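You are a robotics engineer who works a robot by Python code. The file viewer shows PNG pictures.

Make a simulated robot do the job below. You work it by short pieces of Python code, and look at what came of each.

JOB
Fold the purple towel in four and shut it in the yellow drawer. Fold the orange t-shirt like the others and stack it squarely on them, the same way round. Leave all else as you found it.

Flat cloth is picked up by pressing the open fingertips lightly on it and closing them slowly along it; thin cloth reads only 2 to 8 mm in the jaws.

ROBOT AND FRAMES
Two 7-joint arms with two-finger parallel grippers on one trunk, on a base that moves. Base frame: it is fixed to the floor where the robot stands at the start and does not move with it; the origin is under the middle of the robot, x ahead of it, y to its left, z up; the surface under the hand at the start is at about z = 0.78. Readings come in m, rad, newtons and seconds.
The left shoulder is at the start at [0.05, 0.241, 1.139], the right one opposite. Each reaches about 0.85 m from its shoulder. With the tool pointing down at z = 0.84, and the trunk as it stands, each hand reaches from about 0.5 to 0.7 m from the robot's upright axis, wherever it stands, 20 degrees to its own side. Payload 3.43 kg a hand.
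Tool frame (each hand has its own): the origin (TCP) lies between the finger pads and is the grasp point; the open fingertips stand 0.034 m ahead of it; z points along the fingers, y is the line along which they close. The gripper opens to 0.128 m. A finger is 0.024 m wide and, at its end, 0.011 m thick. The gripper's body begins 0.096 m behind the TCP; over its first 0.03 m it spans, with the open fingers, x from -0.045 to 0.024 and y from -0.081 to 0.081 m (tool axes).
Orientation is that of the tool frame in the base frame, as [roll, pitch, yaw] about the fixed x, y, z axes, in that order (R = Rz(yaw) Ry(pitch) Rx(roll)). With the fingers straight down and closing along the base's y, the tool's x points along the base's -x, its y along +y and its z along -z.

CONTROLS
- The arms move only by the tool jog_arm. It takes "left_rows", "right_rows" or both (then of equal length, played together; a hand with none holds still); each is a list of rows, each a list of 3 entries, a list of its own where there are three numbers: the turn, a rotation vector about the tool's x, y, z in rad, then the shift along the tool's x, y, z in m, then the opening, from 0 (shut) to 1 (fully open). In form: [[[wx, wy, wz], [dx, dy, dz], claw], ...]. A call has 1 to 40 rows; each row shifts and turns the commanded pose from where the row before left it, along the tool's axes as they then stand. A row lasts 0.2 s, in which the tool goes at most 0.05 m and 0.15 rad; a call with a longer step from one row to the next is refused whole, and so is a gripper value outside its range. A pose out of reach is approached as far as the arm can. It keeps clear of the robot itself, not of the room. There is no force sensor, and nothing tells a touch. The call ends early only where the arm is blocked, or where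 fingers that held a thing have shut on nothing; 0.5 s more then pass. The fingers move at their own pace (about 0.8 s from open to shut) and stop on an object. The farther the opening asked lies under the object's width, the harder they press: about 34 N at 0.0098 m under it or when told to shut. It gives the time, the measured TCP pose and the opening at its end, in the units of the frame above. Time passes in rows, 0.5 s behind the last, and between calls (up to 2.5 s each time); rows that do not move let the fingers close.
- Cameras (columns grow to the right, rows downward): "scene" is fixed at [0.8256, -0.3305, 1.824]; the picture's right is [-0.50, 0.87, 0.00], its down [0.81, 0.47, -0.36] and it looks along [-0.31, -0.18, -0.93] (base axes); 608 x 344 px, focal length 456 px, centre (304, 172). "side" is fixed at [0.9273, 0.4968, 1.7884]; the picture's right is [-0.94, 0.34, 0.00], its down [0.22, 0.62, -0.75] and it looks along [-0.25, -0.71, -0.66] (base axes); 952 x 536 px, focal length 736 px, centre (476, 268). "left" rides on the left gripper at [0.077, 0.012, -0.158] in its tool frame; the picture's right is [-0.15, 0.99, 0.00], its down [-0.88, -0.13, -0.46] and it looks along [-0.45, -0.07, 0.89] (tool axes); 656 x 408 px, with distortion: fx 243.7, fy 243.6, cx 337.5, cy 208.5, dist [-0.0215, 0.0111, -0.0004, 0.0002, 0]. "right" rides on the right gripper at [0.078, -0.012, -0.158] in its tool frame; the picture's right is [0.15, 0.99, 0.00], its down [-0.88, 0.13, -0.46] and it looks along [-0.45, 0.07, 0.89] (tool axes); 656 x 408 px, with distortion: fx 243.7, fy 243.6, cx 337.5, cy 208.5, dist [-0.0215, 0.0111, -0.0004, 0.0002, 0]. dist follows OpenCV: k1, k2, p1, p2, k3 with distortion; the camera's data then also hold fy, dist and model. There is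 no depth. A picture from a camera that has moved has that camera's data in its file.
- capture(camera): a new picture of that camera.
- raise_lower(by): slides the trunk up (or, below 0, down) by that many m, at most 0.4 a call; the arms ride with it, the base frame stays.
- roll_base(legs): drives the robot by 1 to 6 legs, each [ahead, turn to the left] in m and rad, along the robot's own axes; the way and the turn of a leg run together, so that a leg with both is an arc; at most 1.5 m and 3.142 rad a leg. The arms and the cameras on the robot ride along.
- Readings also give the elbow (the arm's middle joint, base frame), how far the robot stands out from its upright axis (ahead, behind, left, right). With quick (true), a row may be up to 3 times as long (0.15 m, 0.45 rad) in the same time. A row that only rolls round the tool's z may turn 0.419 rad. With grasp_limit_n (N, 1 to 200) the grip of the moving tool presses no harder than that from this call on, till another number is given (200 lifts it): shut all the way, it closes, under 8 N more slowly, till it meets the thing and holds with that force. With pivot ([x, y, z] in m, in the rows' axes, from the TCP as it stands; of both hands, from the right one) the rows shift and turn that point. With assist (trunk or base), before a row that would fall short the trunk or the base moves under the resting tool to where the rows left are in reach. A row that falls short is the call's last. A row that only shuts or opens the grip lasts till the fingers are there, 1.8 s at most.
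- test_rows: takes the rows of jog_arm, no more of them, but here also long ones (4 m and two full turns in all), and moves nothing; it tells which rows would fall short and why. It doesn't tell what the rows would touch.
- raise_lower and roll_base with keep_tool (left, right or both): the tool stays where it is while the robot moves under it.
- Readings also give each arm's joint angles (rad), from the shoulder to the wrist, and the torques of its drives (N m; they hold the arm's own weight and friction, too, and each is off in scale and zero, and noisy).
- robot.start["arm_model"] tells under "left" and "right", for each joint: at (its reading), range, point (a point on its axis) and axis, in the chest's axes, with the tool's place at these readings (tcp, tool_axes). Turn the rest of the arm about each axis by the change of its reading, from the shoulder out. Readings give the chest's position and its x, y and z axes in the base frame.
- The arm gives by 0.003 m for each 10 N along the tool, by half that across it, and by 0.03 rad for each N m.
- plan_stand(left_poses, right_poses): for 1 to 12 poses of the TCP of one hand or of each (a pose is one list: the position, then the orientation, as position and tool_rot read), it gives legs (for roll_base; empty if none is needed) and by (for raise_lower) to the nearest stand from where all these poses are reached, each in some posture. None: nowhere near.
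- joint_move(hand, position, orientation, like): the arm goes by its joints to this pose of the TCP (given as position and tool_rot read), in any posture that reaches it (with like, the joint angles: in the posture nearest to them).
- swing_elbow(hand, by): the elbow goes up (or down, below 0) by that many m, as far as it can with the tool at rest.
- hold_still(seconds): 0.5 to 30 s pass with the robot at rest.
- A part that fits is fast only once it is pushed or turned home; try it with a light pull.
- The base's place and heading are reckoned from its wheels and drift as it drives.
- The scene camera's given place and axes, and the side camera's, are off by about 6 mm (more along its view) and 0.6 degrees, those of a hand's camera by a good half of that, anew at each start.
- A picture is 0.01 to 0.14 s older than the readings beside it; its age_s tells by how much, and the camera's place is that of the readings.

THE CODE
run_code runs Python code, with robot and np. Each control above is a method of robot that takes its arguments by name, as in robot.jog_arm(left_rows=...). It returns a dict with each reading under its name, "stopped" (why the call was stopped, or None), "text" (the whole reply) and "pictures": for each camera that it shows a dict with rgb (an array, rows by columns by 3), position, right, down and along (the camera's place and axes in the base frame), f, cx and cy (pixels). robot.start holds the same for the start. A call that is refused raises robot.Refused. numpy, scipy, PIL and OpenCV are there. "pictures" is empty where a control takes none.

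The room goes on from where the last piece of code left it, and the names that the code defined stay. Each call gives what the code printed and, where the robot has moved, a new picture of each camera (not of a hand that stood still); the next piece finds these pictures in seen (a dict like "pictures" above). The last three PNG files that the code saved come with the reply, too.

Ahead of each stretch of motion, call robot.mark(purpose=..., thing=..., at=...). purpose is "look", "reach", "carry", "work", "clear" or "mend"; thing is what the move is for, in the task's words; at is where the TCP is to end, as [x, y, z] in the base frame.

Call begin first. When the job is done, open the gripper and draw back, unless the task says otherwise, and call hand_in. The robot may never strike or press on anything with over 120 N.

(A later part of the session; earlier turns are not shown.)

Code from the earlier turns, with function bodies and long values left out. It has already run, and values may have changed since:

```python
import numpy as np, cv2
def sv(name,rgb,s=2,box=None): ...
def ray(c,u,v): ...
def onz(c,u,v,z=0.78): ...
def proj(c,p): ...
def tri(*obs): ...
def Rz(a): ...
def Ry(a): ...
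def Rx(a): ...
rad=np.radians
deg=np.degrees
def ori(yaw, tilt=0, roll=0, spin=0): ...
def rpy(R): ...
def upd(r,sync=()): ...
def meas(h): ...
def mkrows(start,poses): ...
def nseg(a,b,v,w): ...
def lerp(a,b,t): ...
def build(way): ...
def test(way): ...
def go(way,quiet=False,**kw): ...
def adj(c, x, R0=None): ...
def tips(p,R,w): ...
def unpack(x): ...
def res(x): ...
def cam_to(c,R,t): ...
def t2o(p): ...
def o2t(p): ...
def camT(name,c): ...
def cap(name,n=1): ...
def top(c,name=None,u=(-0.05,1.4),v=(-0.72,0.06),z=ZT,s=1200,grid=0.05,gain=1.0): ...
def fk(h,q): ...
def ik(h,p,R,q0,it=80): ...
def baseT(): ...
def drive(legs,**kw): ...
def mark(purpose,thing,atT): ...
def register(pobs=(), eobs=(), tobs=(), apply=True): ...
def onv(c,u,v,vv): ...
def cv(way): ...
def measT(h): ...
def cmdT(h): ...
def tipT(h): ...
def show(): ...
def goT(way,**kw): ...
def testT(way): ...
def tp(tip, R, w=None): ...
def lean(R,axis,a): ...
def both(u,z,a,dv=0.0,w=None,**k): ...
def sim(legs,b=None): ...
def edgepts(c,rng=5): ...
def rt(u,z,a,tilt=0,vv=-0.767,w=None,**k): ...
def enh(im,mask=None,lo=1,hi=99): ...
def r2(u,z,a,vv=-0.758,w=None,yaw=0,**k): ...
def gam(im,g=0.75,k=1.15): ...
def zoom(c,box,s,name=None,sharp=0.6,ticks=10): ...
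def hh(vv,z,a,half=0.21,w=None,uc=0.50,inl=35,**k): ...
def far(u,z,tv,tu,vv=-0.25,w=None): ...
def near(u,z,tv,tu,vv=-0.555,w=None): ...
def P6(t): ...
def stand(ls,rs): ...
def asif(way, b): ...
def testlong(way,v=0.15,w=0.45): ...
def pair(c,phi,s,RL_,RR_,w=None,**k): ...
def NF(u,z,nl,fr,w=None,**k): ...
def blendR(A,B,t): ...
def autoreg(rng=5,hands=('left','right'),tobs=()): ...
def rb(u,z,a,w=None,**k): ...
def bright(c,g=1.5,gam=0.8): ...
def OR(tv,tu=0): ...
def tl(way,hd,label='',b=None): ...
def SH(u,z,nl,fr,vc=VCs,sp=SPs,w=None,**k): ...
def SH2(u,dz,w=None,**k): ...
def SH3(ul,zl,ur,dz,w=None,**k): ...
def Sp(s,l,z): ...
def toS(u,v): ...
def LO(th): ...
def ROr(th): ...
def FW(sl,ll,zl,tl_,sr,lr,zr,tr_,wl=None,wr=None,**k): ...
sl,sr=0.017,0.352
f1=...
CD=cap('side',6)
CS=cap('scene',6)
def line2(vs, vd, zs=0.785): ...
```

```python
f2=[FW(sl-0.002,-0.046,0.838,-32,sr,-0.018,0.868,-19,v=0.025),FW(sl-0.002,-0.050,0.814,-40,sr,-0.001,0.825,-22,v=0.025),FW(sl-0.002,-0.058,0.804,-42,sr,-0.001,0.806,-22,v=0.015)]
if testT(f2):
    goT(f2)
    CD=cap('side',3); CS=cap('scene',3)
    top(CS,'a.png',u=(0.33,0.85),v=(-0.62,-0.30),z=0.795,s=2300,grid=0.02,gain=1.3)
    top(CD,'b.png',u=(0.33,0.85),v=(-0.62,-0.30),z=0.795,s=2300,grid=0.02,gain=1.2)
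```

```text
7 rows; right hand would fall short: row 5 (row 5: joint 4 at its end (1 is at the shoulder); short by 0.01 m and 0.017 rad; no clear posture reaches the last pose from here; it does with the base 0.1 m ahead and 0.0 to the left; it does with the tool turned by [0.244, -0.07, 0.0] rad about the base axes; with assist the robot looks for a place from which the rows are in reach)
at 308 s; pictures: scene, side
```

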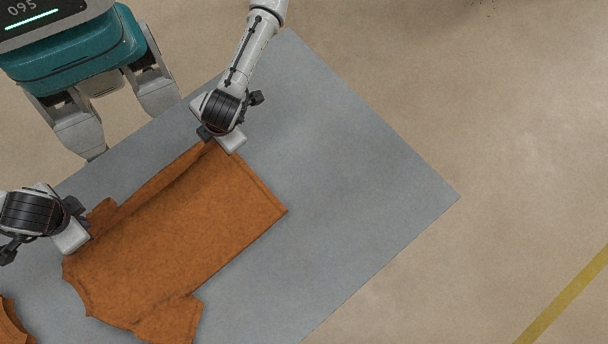

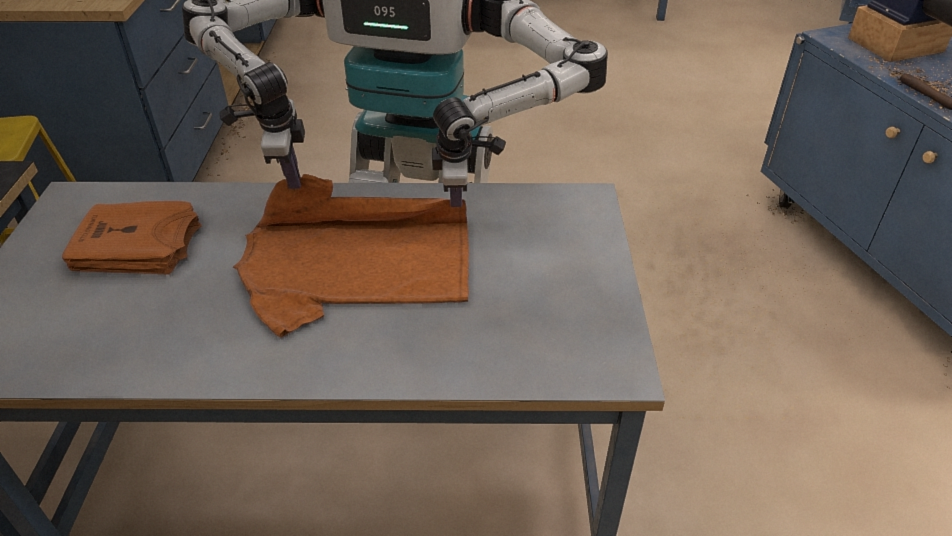

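```python
for tr_ in (-17,-14,-10):
    f2=[FW(sl-0.002,-0.046,0.838,-32,sr,-0.018,0.868,tr_,v=0.025),FW(sl-0.002,-0.050,0.814,-40,sr,-0.001,0.825,tr_,v=0.025),FW(sl-0.002,-0.058,0.804,-42,sr,-0.001,0.806,tr_,v=0.015)]
    ok=testT(f2)
    if ok: break
if ok:
    print(tr_)
    goT(f2)
    CD=cap('side',3); CS=cap('scene',3)
    top(CS,'a.png',u=(0.33,0.85),v=(-0.62,-0.30),z=0.795,s=2300,grid=0.02,gain=1.3)
    top(CD,'b.png',u=(0.33,0.85),v=(-0.62,-0.30),z=0.795,s=2300,grid=0.02,gain=1.2)
```

```text
7 rows; every row is in reach
-17
left tip [ 0.3682 -0.4777  0.8037] err [-0.3 -0.5 -0.3] rot 0.004 w 0.0041 q [ 1.38  0.59 -1.7   1.11  2.05 -1.82 -0.78] elb [ 0.18 -0.52  1.09]
right tip [ 0.7016 -0.4052  0.8067] err [-1.1 -0.2  0.7] rot 0.005 w 0.0041 q [ 1.5  -0.03 -1.79  0.55  1.81 -1.68 -1.26] elb [ 0.78 -0.61  1.11]
t 309.6 chest z 1.1404
at 310 s; pictures: scene, right, left, side, a.png, b.png
```

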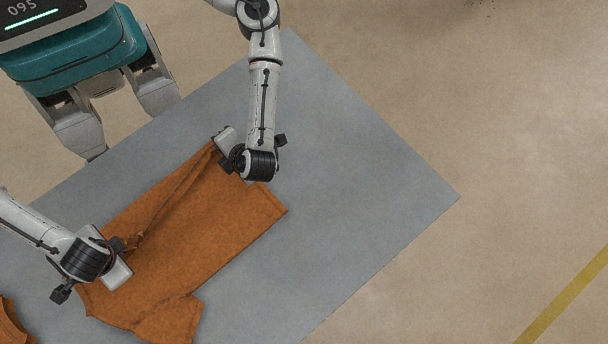

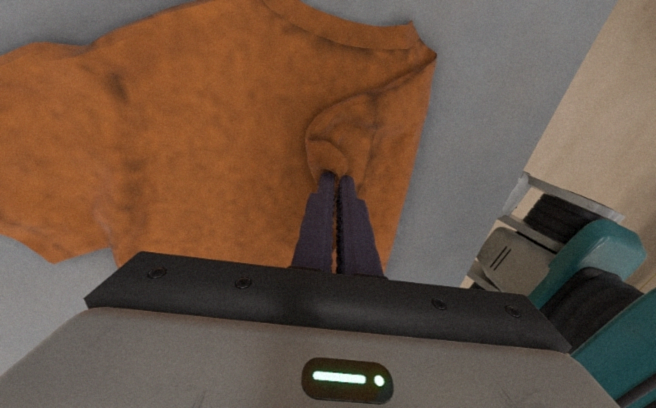

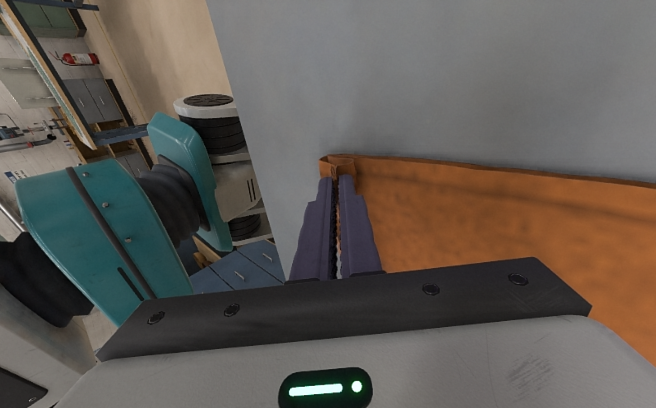

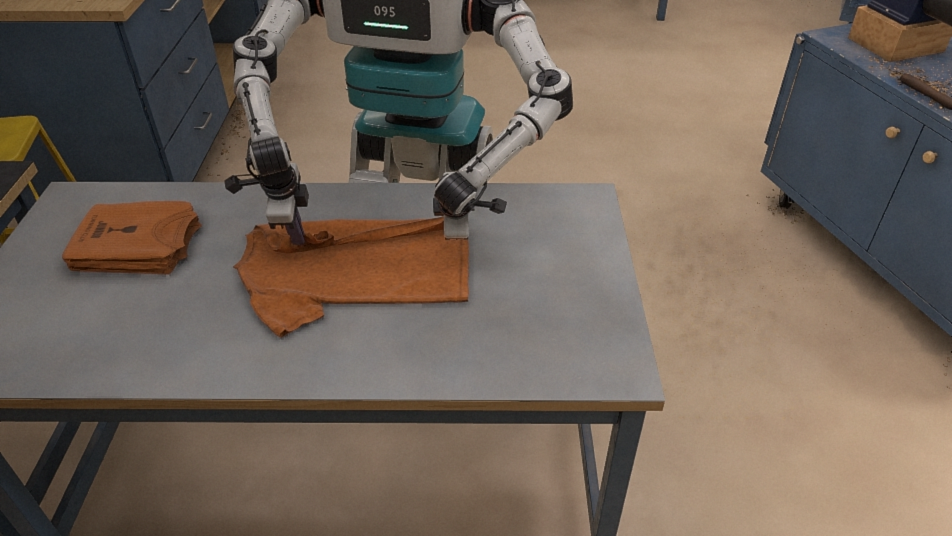

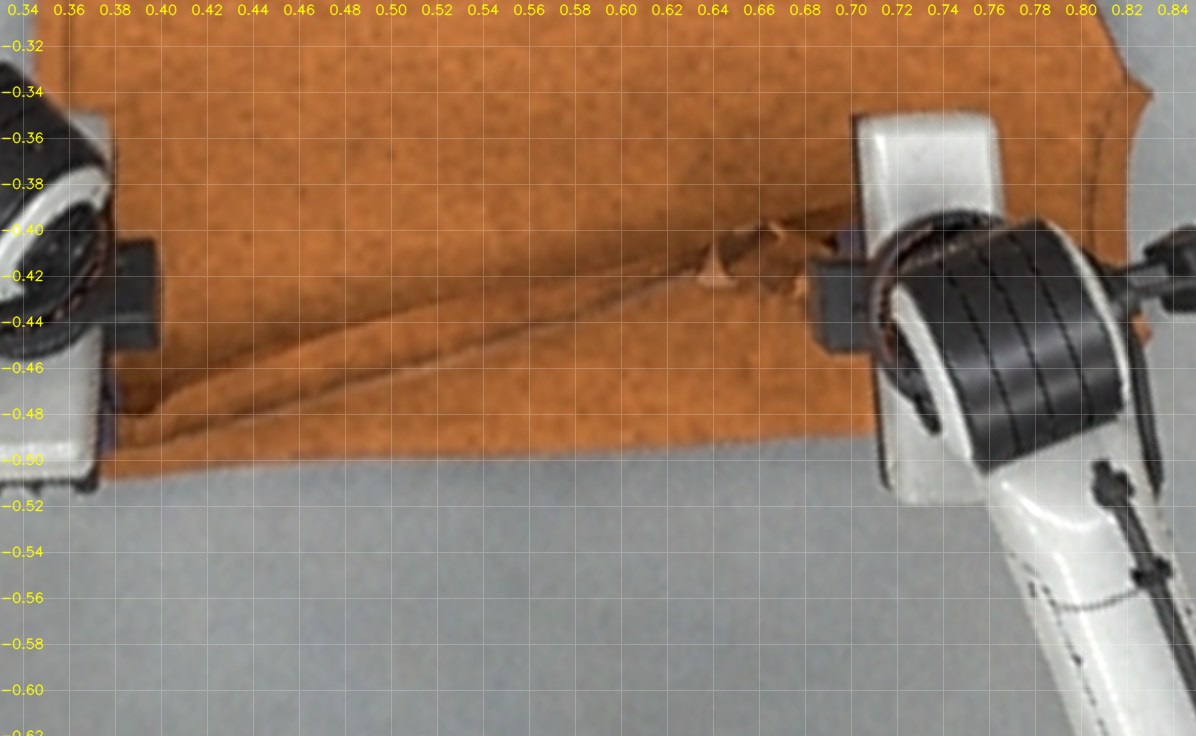

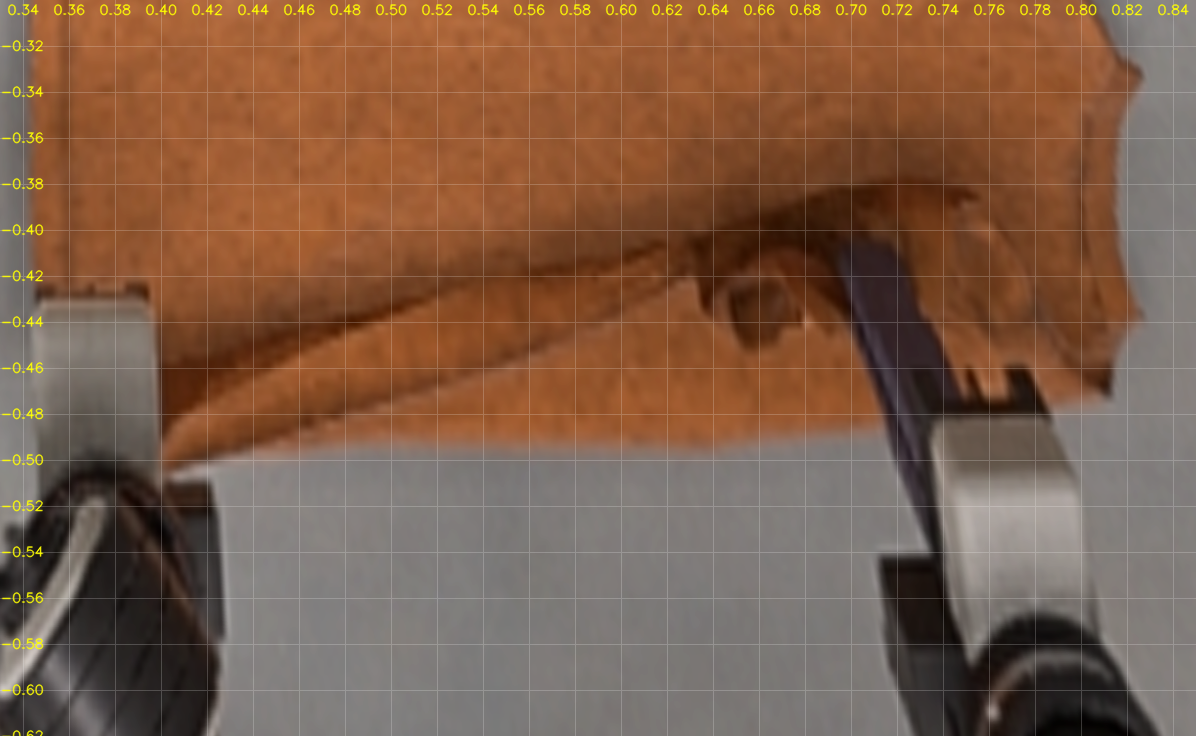

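```python
CL=cap('left',4); CR=cap('right',4)
zoom(bright(CL,1.6),(305,140,385,200),12,'a.png')
zoom(bright(CR,1.5),(270,10,450,230),4,'b.png')
top(CD,'c.png',u=(0.88,1.24),v=(-0.60,-0.26),z=0.815,s=2800,grid=0.02,gain=1.1)
```

```text
at 310 s; pictures: a.png, b.png, c.png
```

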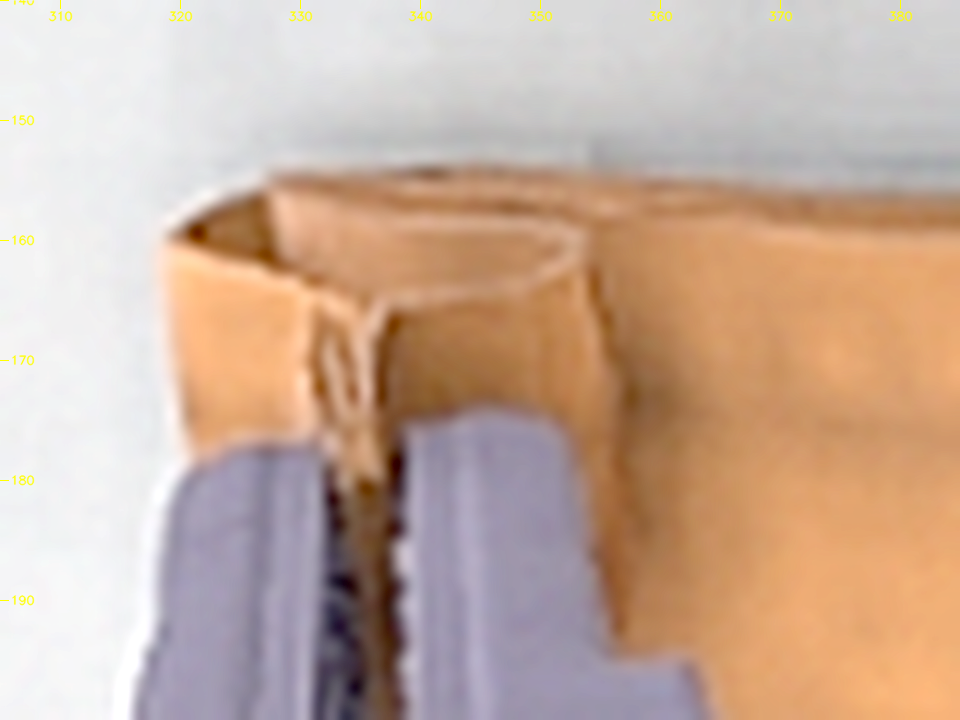

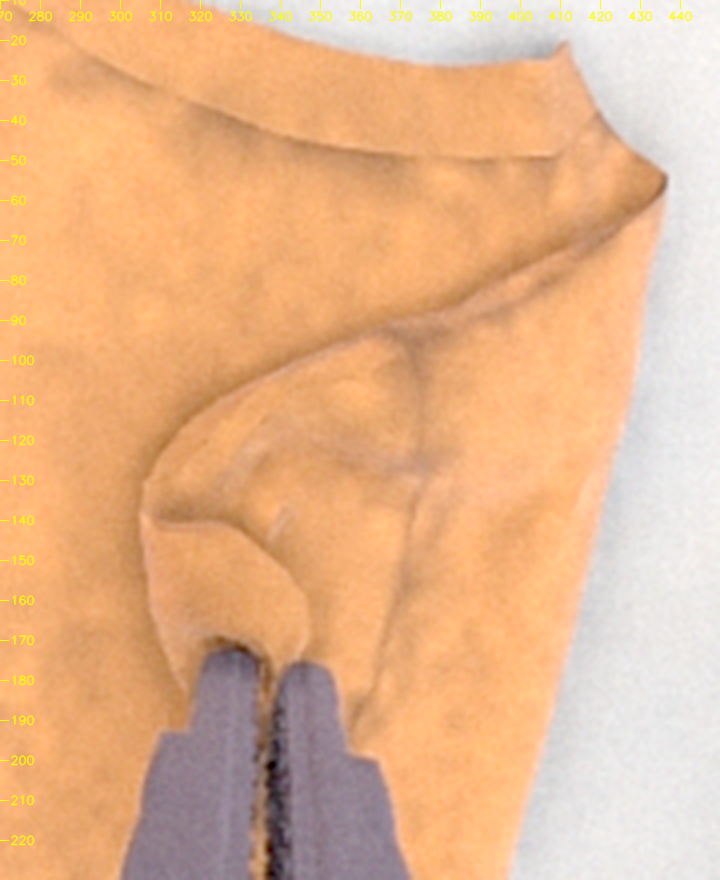

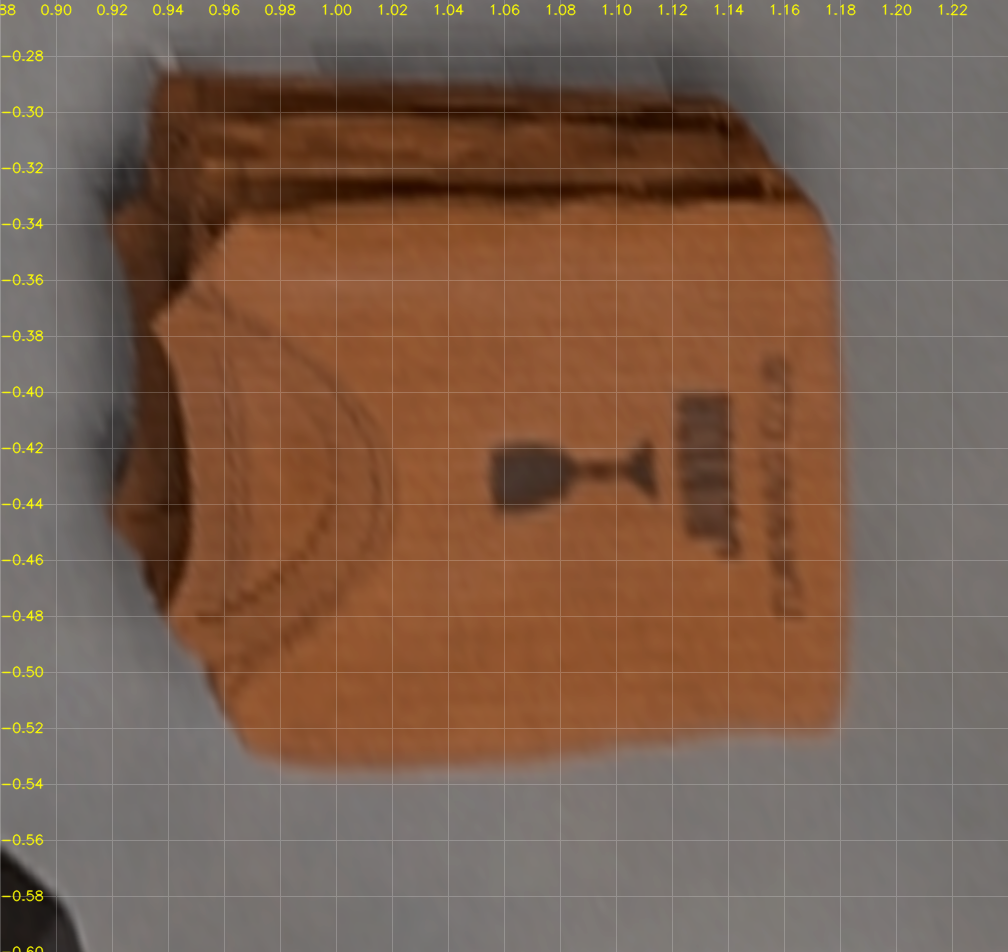

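```python
f3=[FW(sl-0.002,-0.072,0.818,-32,sr,-0.040,0.85,-14,v=0.025),FW(sl-0.002,-0.086,0.822,-20,sr,-0.078,0.878,-8,v=0.025),
    FW(sl-0.002,-0.080,0.814,-10,sr,-0.038,0.848,-8,v=0.025),FW(sl-0.002,-0.074,0.800,-4,sr,-0.024,0.804,-6,v=0.02)]
if testT(f3):
    goT(f3)
    CD=cap('side',3); CS=cap('scene',3); CL=cap('left',3)
    top(CS,'a.png',u=(0.33,0.85),v=(-0.62,-0.30),z=0.79,s=2300,grid=0.02,gain=1.3)
    top(CD,'b.png',u=(0.33,0.85),v=(-0.62,-0.30),z=0.79,s=2300,grid=0.02,gain=1.2)
    zoom(bright(CL,1.6),(295,140,385,200),11,'c.png')
```

```text
11 rows; every row is in reach
left tip [ 0.3689 -0.4936  0.7999] err [-0.5 -0.3 -0.1] rot 0.003 w 0.0037 q [ 1.52  0.93 -1.75  2.02  1.51 -1.4  -0.2 ] elb [ 0.08 -0.56  1.13]
right tip [ 0.7029 -0.4277  0.8038] err [-0.9  0.3 -0.2] rot 0.004 w 0.0041 q [ 1.57  0.28 -1.81  1.21  1.72 -1.43 -0.92] elb [ 0.87 -0.64  1.14]
t 312.7 chest z 1.1412
at 313 s; pictures: scene, right, left, side, a.png, b.png, c.png
```

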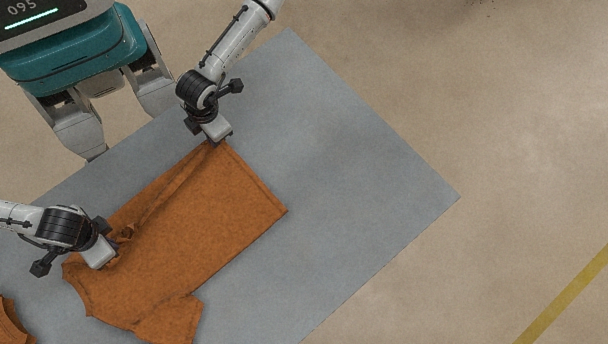

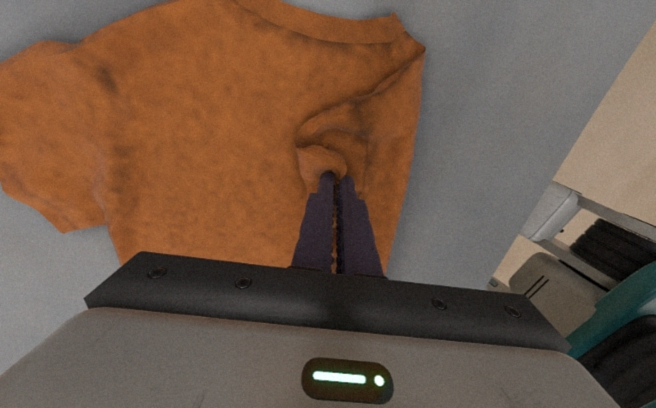

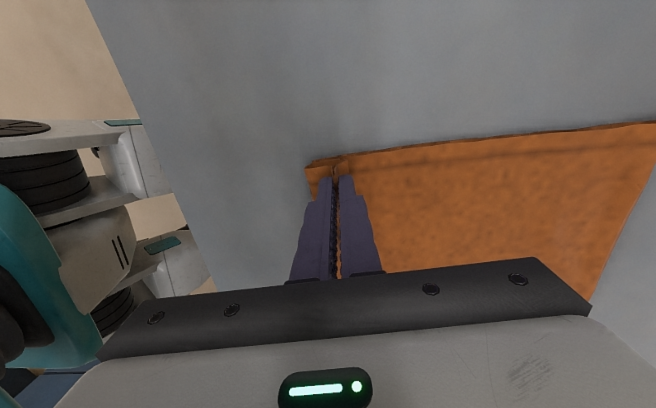

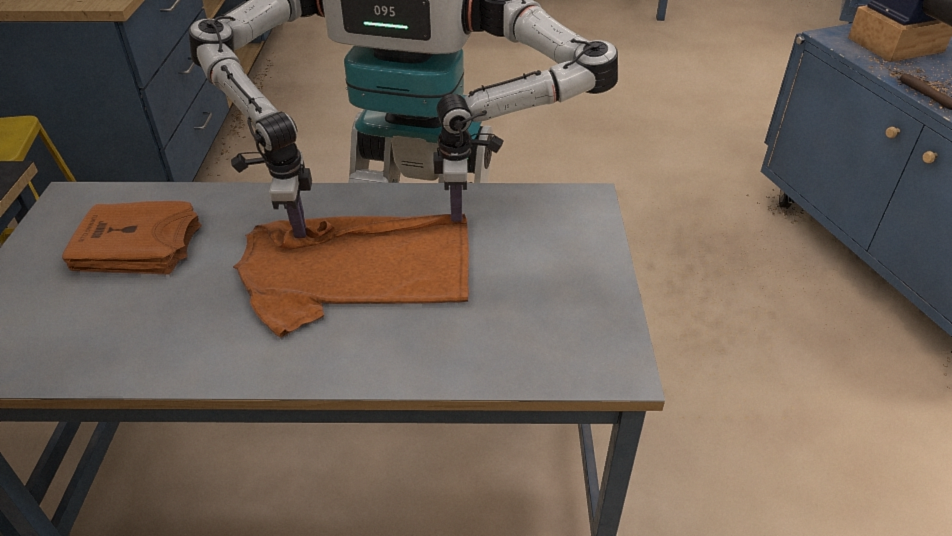

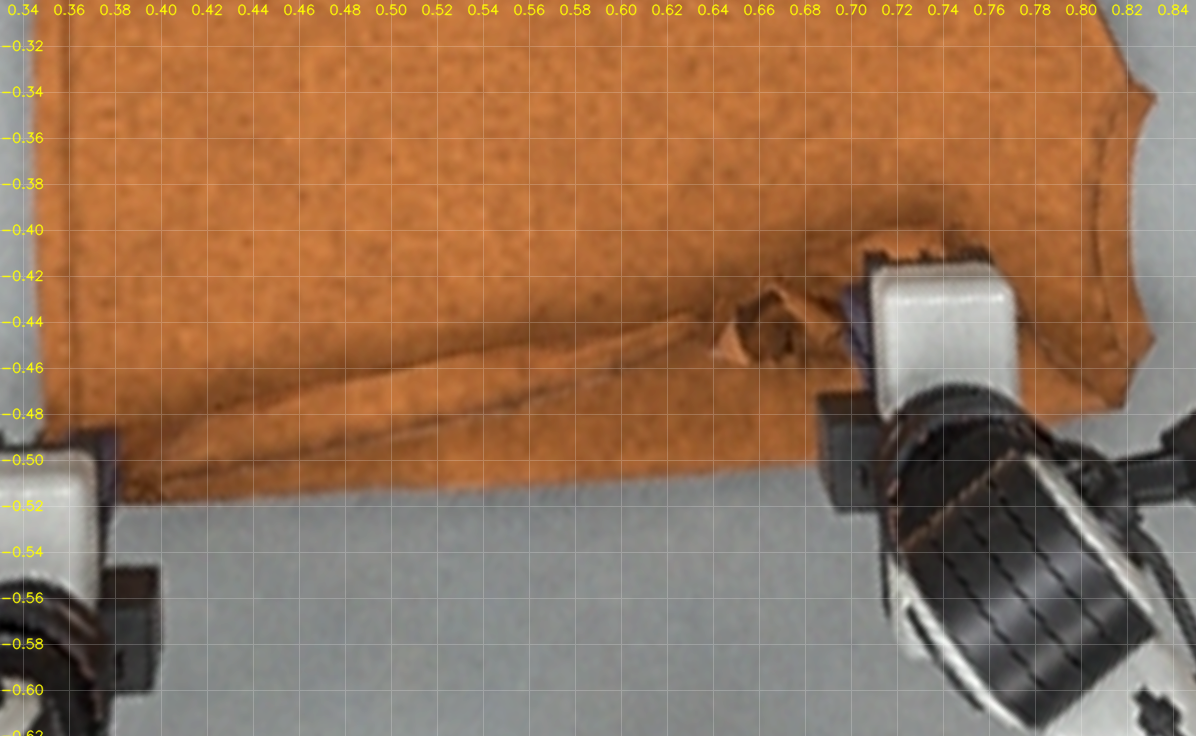

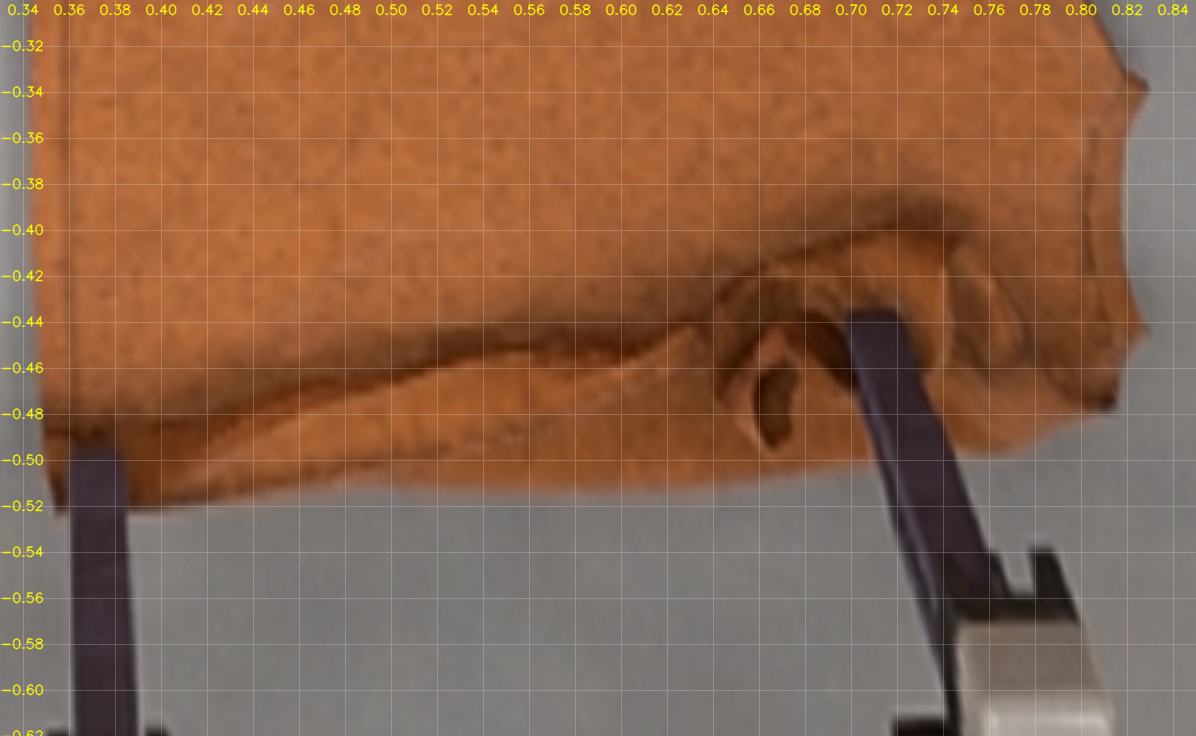

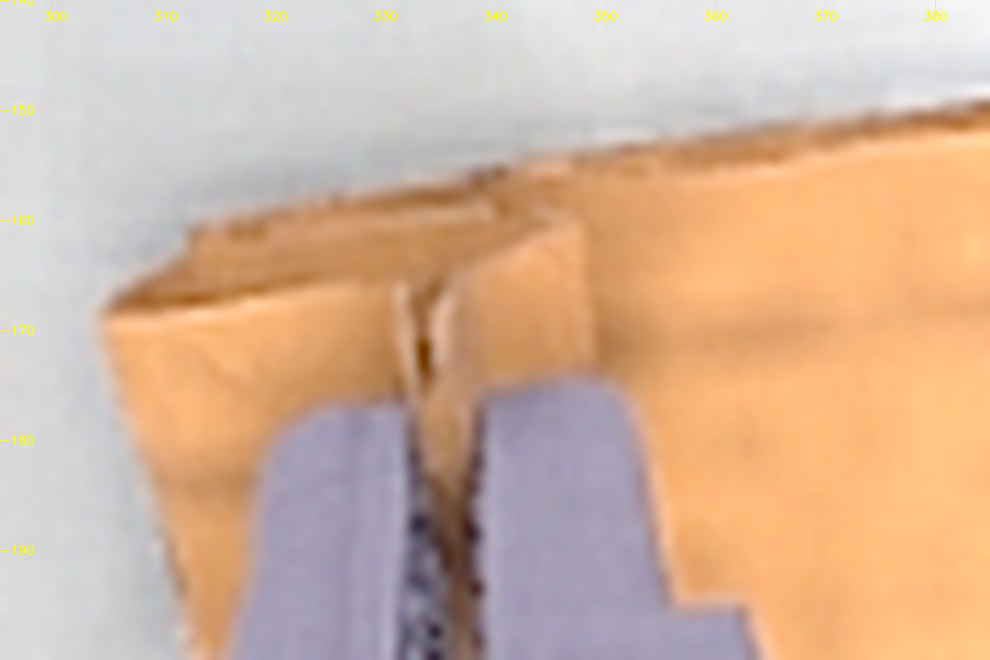

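```python
rel=[FW(sl-0.002,-0.076,0.797,0,sr,-0.026,0.800,0,0.032,0.042,n=4),FW(sl-0.002,-0.076,0.796,0,sr,-0.026,0.799,0,0.032,0.042,n=1),
     FW(sl,-0.040,0.794,0,sr,0.02,0.797,0,0.032,0.042,v=0.015),FW(sl,0.005,0.793,0,sr,0.07,0.796,3,0.032,0.042,v=0.015),
     FW(sl,0.03,0.84,5,sr,0.10,0.845,10,0.032,0.042,v=0.03)]
if testT(rel):
    mark('clear','orange t-shirt',Sp(sr,0.10,0.88))
    goT(rel)
    CD=cap('side',3); CS=cap('scene',3); CL=cap('left',3)
    top(CS,'a.png',u=(0.33,0.85),v=(-0.58,-0.20),z=0.79,s=2300,grid=0.02,gain=1.3)
    top(CD,'b.png',u=(0.33,0.85),v=(-0.58,-0.20),z=0.79,s=2300,grid=0.02,gain=1.2)
```

```text
15 rows; every row is in reach
left tip [ 0.3667 -0.3891  0.8403] err [0.  0.2 0.3] rot 0.0 w 0.0318 q [ 1.6   0.86 -1.71  1.8   1.48 -1.42 -0.36] elb [ 0.1  -0.55  1.14]
right tip [ 0.6979 -0.3036  0.8449] err [-0.3  0.5 -0.1] rot 0.004 w 0.0425 q [ 1.62  0.12 -1.8   0.88  1.67 -1.27 -1.08] elb [ 0.83 -0.62  1.15]
t 316.6 chest z 1.1402
at 317 s; pictures: scene, right, left, side, a.png, b.png
```

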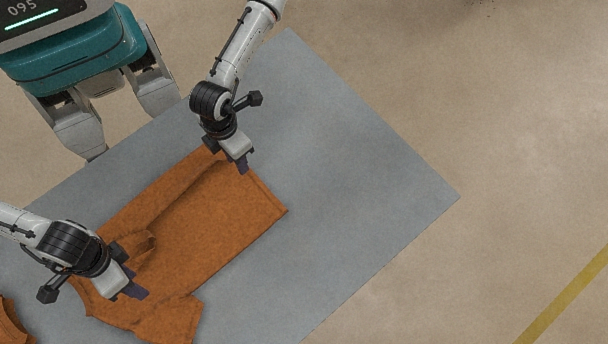

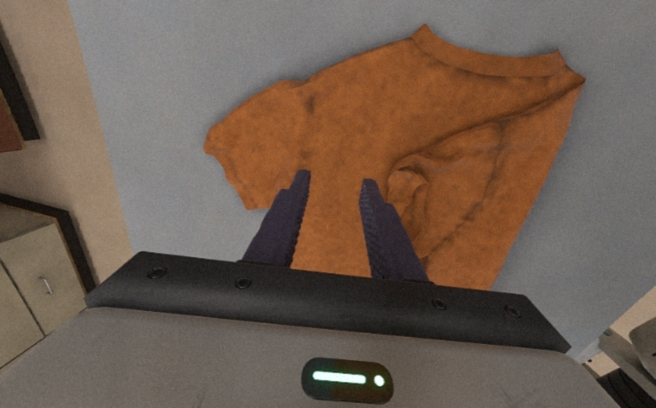

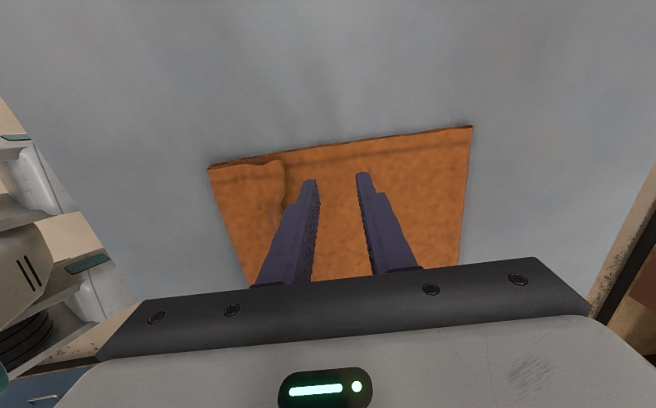

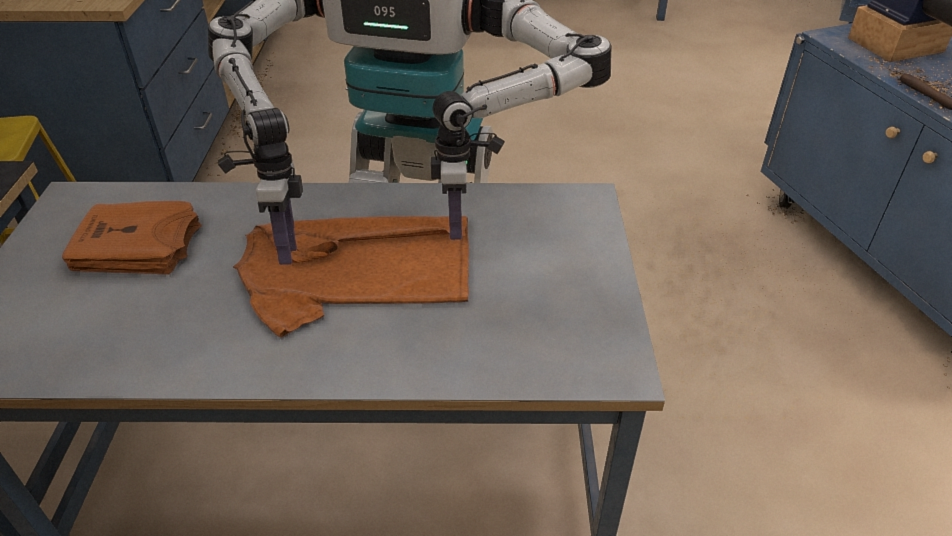

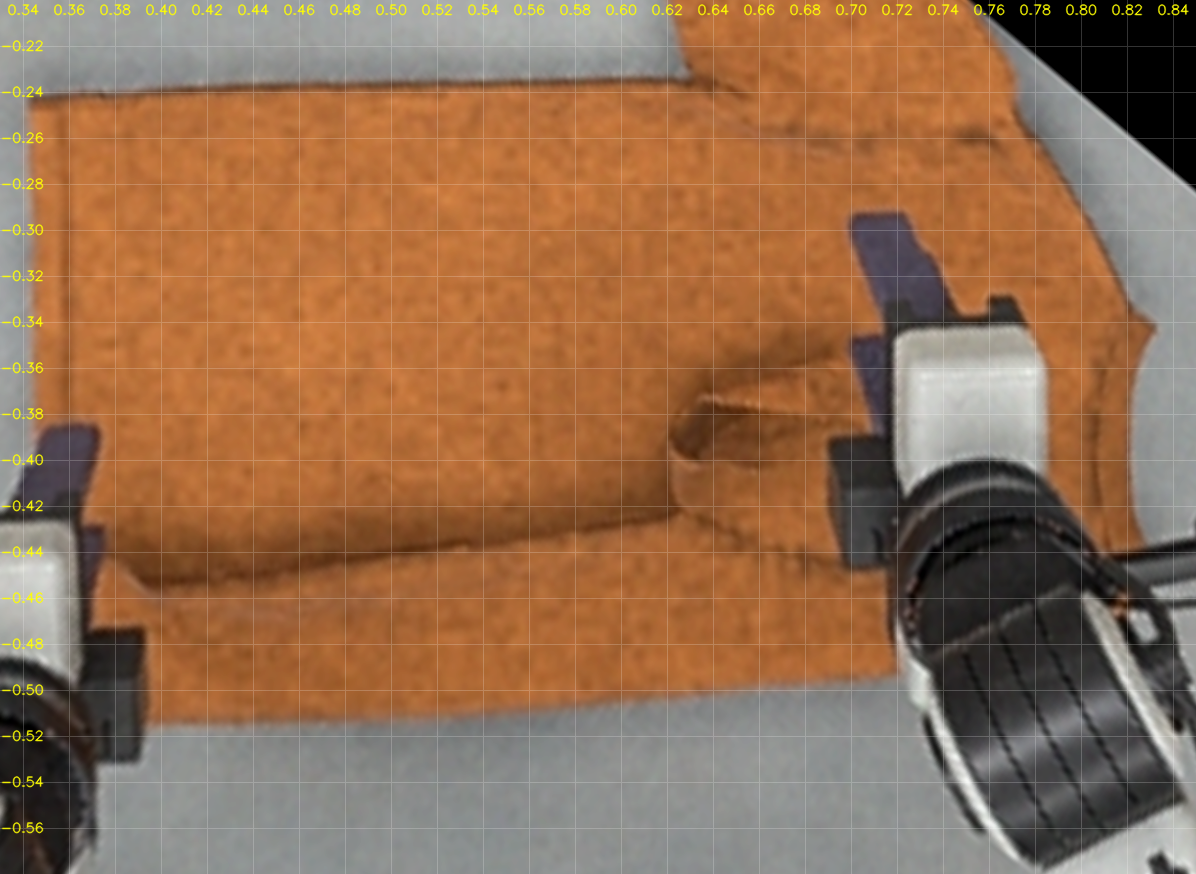

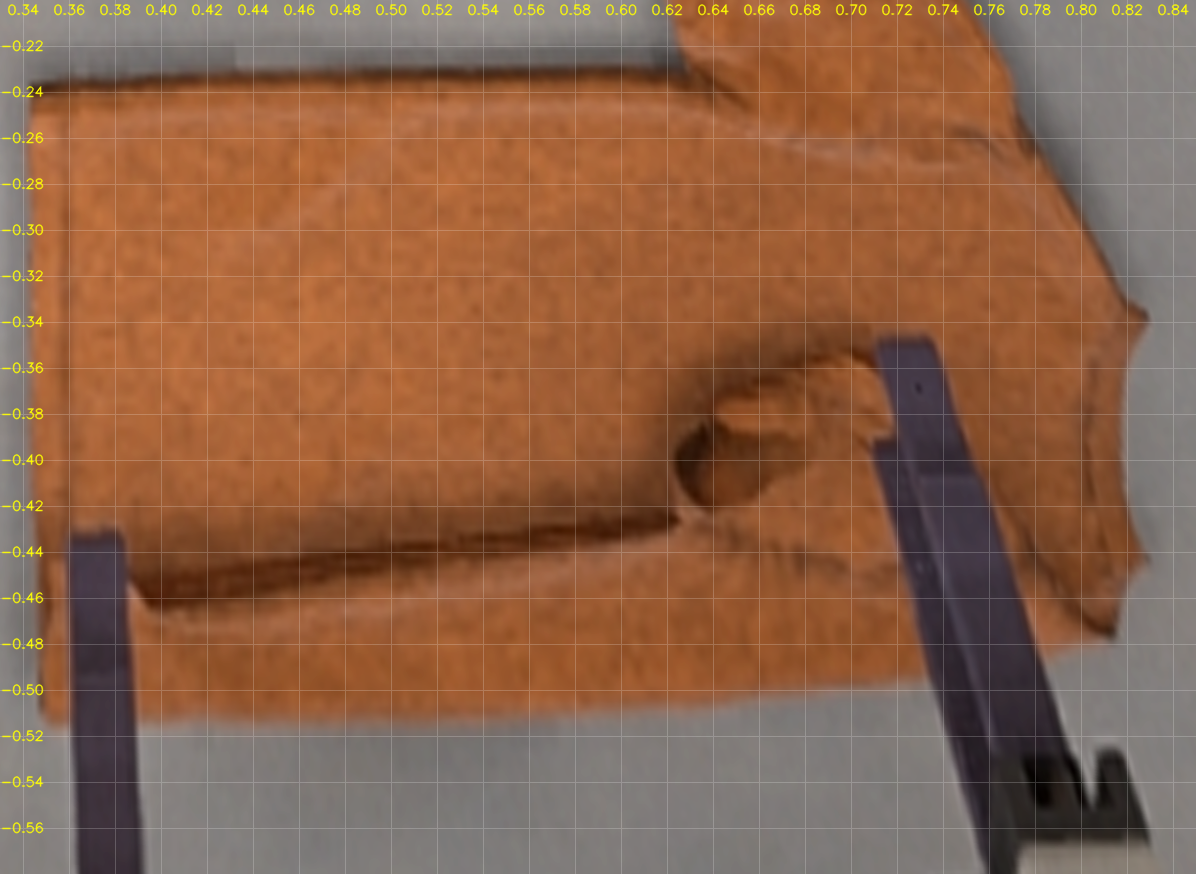

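```python
b0=baseT(); print(b0,deg(b0[2]))
sl,sr=0.016,0.350
hover=[FW(sl,0.152,0.82,0,sr,0.221,0.825,0,0.03,0.04,v=0.04)]
down=[FW(sl,0.152,0.7805,0,sr,0.221,0.7805,0,0.03,0.04,v=0.012)]
fold=[FW(sl,0.139,0.7805,0,sr,0.203,0.7805,0,n=1),
      FW(sl,0.122,0.812,3,sr,0.170,0.84,3,v=0.03),FW(sl,0.082,0.838,8,sr,0.088,0.892,10,v=0.03),
      FW(sl,0.076,0.818,8,sr,0.042,0.855,12,v=0.03),FW(sl,0.074,0.800,4,sr,0.028,0.812,8,v=0.02)]
for leg in ([0.05,19],[0.06,19],[0.07,19],[0.06,23]):
    bb=sim([[leg[0],rad(leg[1])]]); print(leg,np.round(bb,3))
    tl([dict(d) for d in hover+down+fold],deg(bb[2]),'',b=bb)
CD=cap('side',3); CS=cap('scene',3)
zoom(CD,(320,0,520,200),5,'a.png')
zoom(bright(CS,1.2),(0,0,200,175),5,'b.png')
```

```text
(np.float64(0.4968557360984362), np.float64(-0.9151378010565442), np.float64(1.3473015990935338)) 77.19469535928634
[0.05, 19] [ 0.5   -0.865 96.195]
Traceback (most recent call last):
  File "code108", line 10, in <module>
    tl([dict(d) for d in hover+down+fold],deg(bb[2]),'',b=bb)
    ~~^^^^^^^^^^^^^^^^^^^^^^^^^^^^^^^^^^^^^^^^^^^^^^^^^^^^^^^
  File "code83", line 2, in tl
    bb=b or (b0[0],b0[1])
       ^^^^^^^^^^^^^^^^^^
ValueError: The truth value of an array with more than one element is ambiguous. Use a.any() or a.all()
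at 317 s; pictures: none, as the robot has not moved
```

```python
for leg in ([0.05,19],[0.06,19],[0.07,19],[0.06,23]):
    bb=sim([[leg[0],rad(leg[1])]]); print(leg,np.round(bb,3))
    tl([dict(d) for d in hover+down+fold],bb[2],'',b=tuple(bb))
CD=cap('side',3); CS=cap('scene',3)
zoom(CD,(320,0,520,200),5,'a.png')
zoom(bright(CS,1.2),(0,0,200,175),5,'b.png')
```

```text
[0.05, 19] [ 0.5   -0.865 96.195]
 96.19469535928634: [2, 3, 4, 5, 6, 7, 8] every row is in reach
[0.06, 19] [ 0.5   -0.856 96.195]
 96.19469535928634: [2, 3, 4, 5, 6, 7, 8] every row is in reach
[0.07, 19] [ 0.501 -0.846 96.195]
 96.19469535928634: [2, 3, 4, 5, 6, 7, 8] every row is in reach
[0.06, 23] [  0.498  -0.856 100.195]
 100.19469535928634: [2, 3, 4, 5, 6, 7, 8] every row is in reach
at 317 s; pictures: scene, side, a.png, b.png
```

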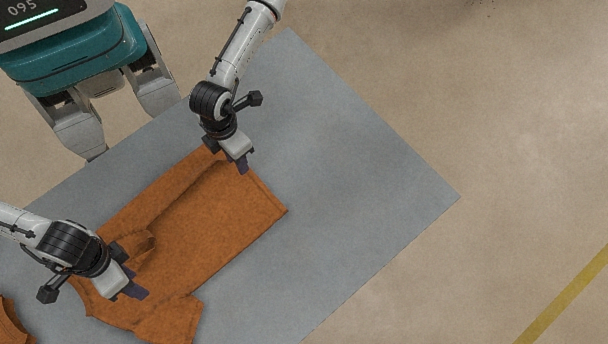

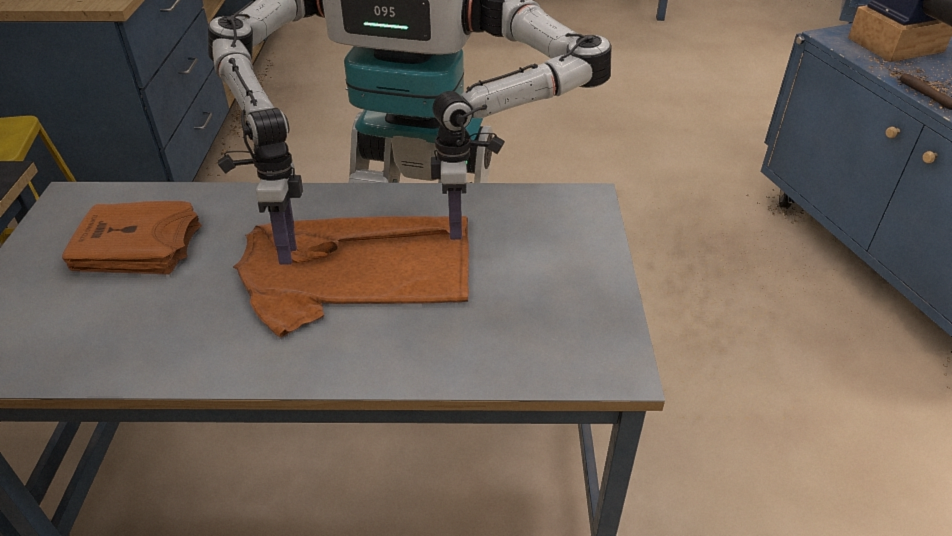

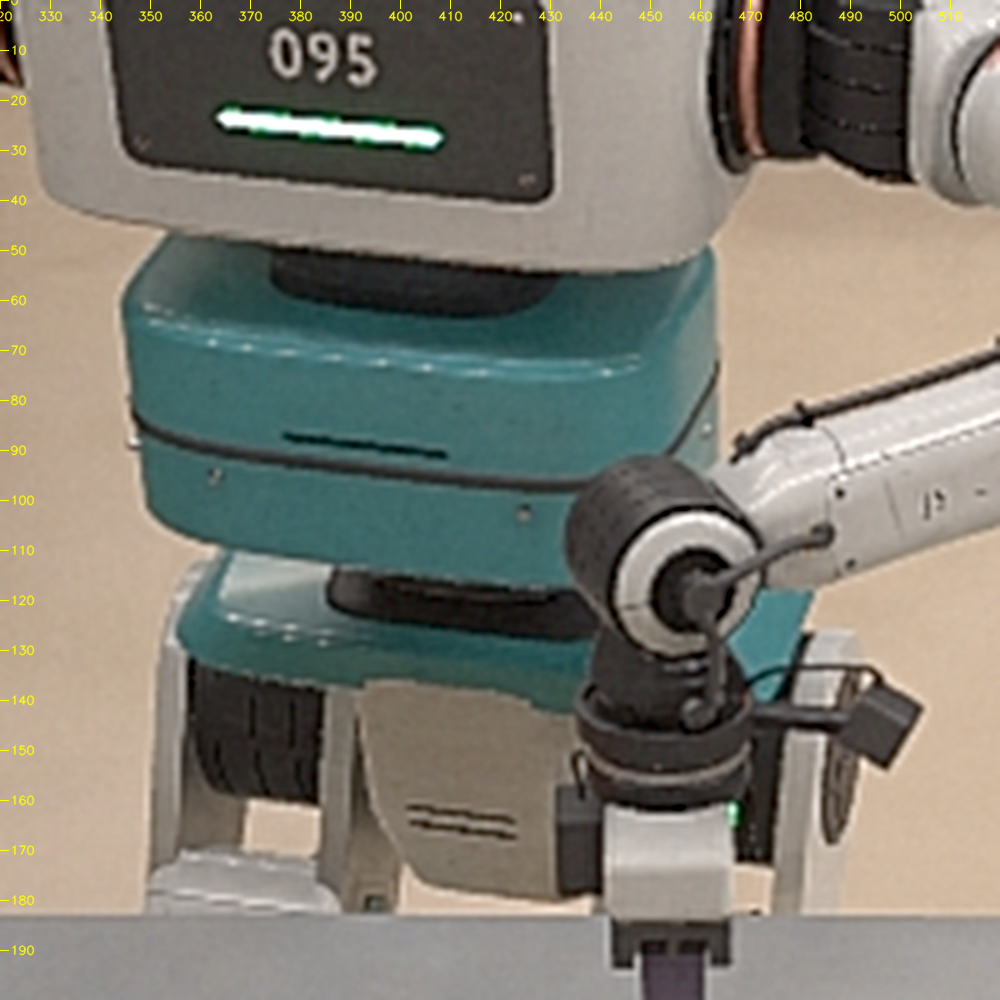

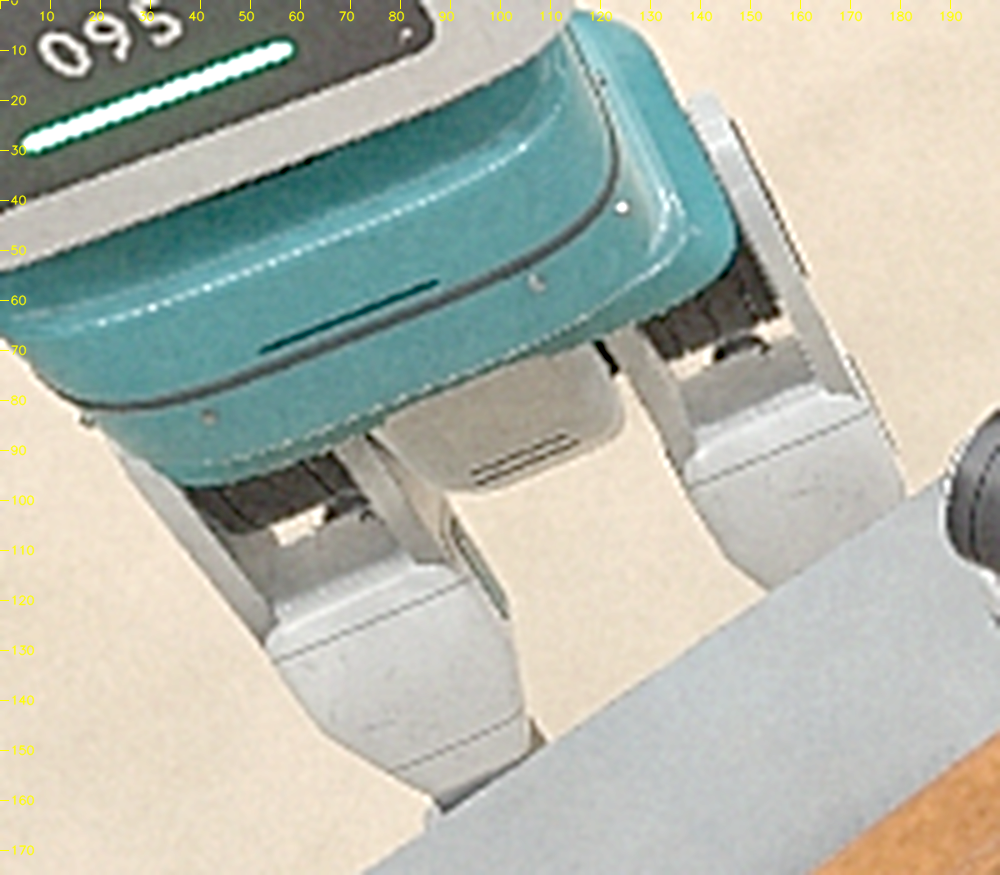

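```python
mark('reach','orange t-shirt',Sp(sr,0.221,0.815))
drive([[0.05,rad(19)]],keep_tool='both')
hover=[FW(sl,0.152,0.82,0,sr,0.221,0.83,0,0.03,0.04,v=0.035)]
if testT(hover):
    goT(hover)
    CL=cap('left',3); CR=cap('right',3); CS=cap('scene',2); CD=cap('side',2)
    top(bright(CL,1.2),'a.png',u=(0.30,0.52),v=(-0.36,-0.16),z=0.785,s=4000,grid=0.02)
    top(bright(CR,1.3),'b.png',u=(0.58,0.86),v=(-0.42,-0.10),z=0.785,s=3000,grid=0.02)
    for c in (CS,CD):
        print([np.round(proj(c,np.array(tipT(h))),1) for h in ('left','right')])
```

```text
base in T [ 0.4976 -0.8676] 95.82 t 320.5
4 rows; every row is in reach
left tip [ 0.3601 -0.2675  0.8203] err [-0.  -0.1  0.3] rot 0.003 w 0.0318 q [ 1.5   0.07 -1.62  0.74  1.56 -1.48 -0.96] elb [ 0.22 -0.53  1.12]
right tip [ 0.6899 -0.1842  0.8297] err [-0.8 -0.9 -0.3] rot 0.002 w 0.0396 q [ 1.53  0.21 -1.72  0.36  1.71 -1.48 -1.36] elb [ 0.75 -0.48  1.12]
t 322.3 chest z 1.1408
[array([[275.3, 203.9]]), array([[176.8, 329.7]])]
[array([[459.3, 279.5]]), array([[282. , 304.7]])]
at 322 s; pictures: scene, right, left, side, a.png, b.png
```

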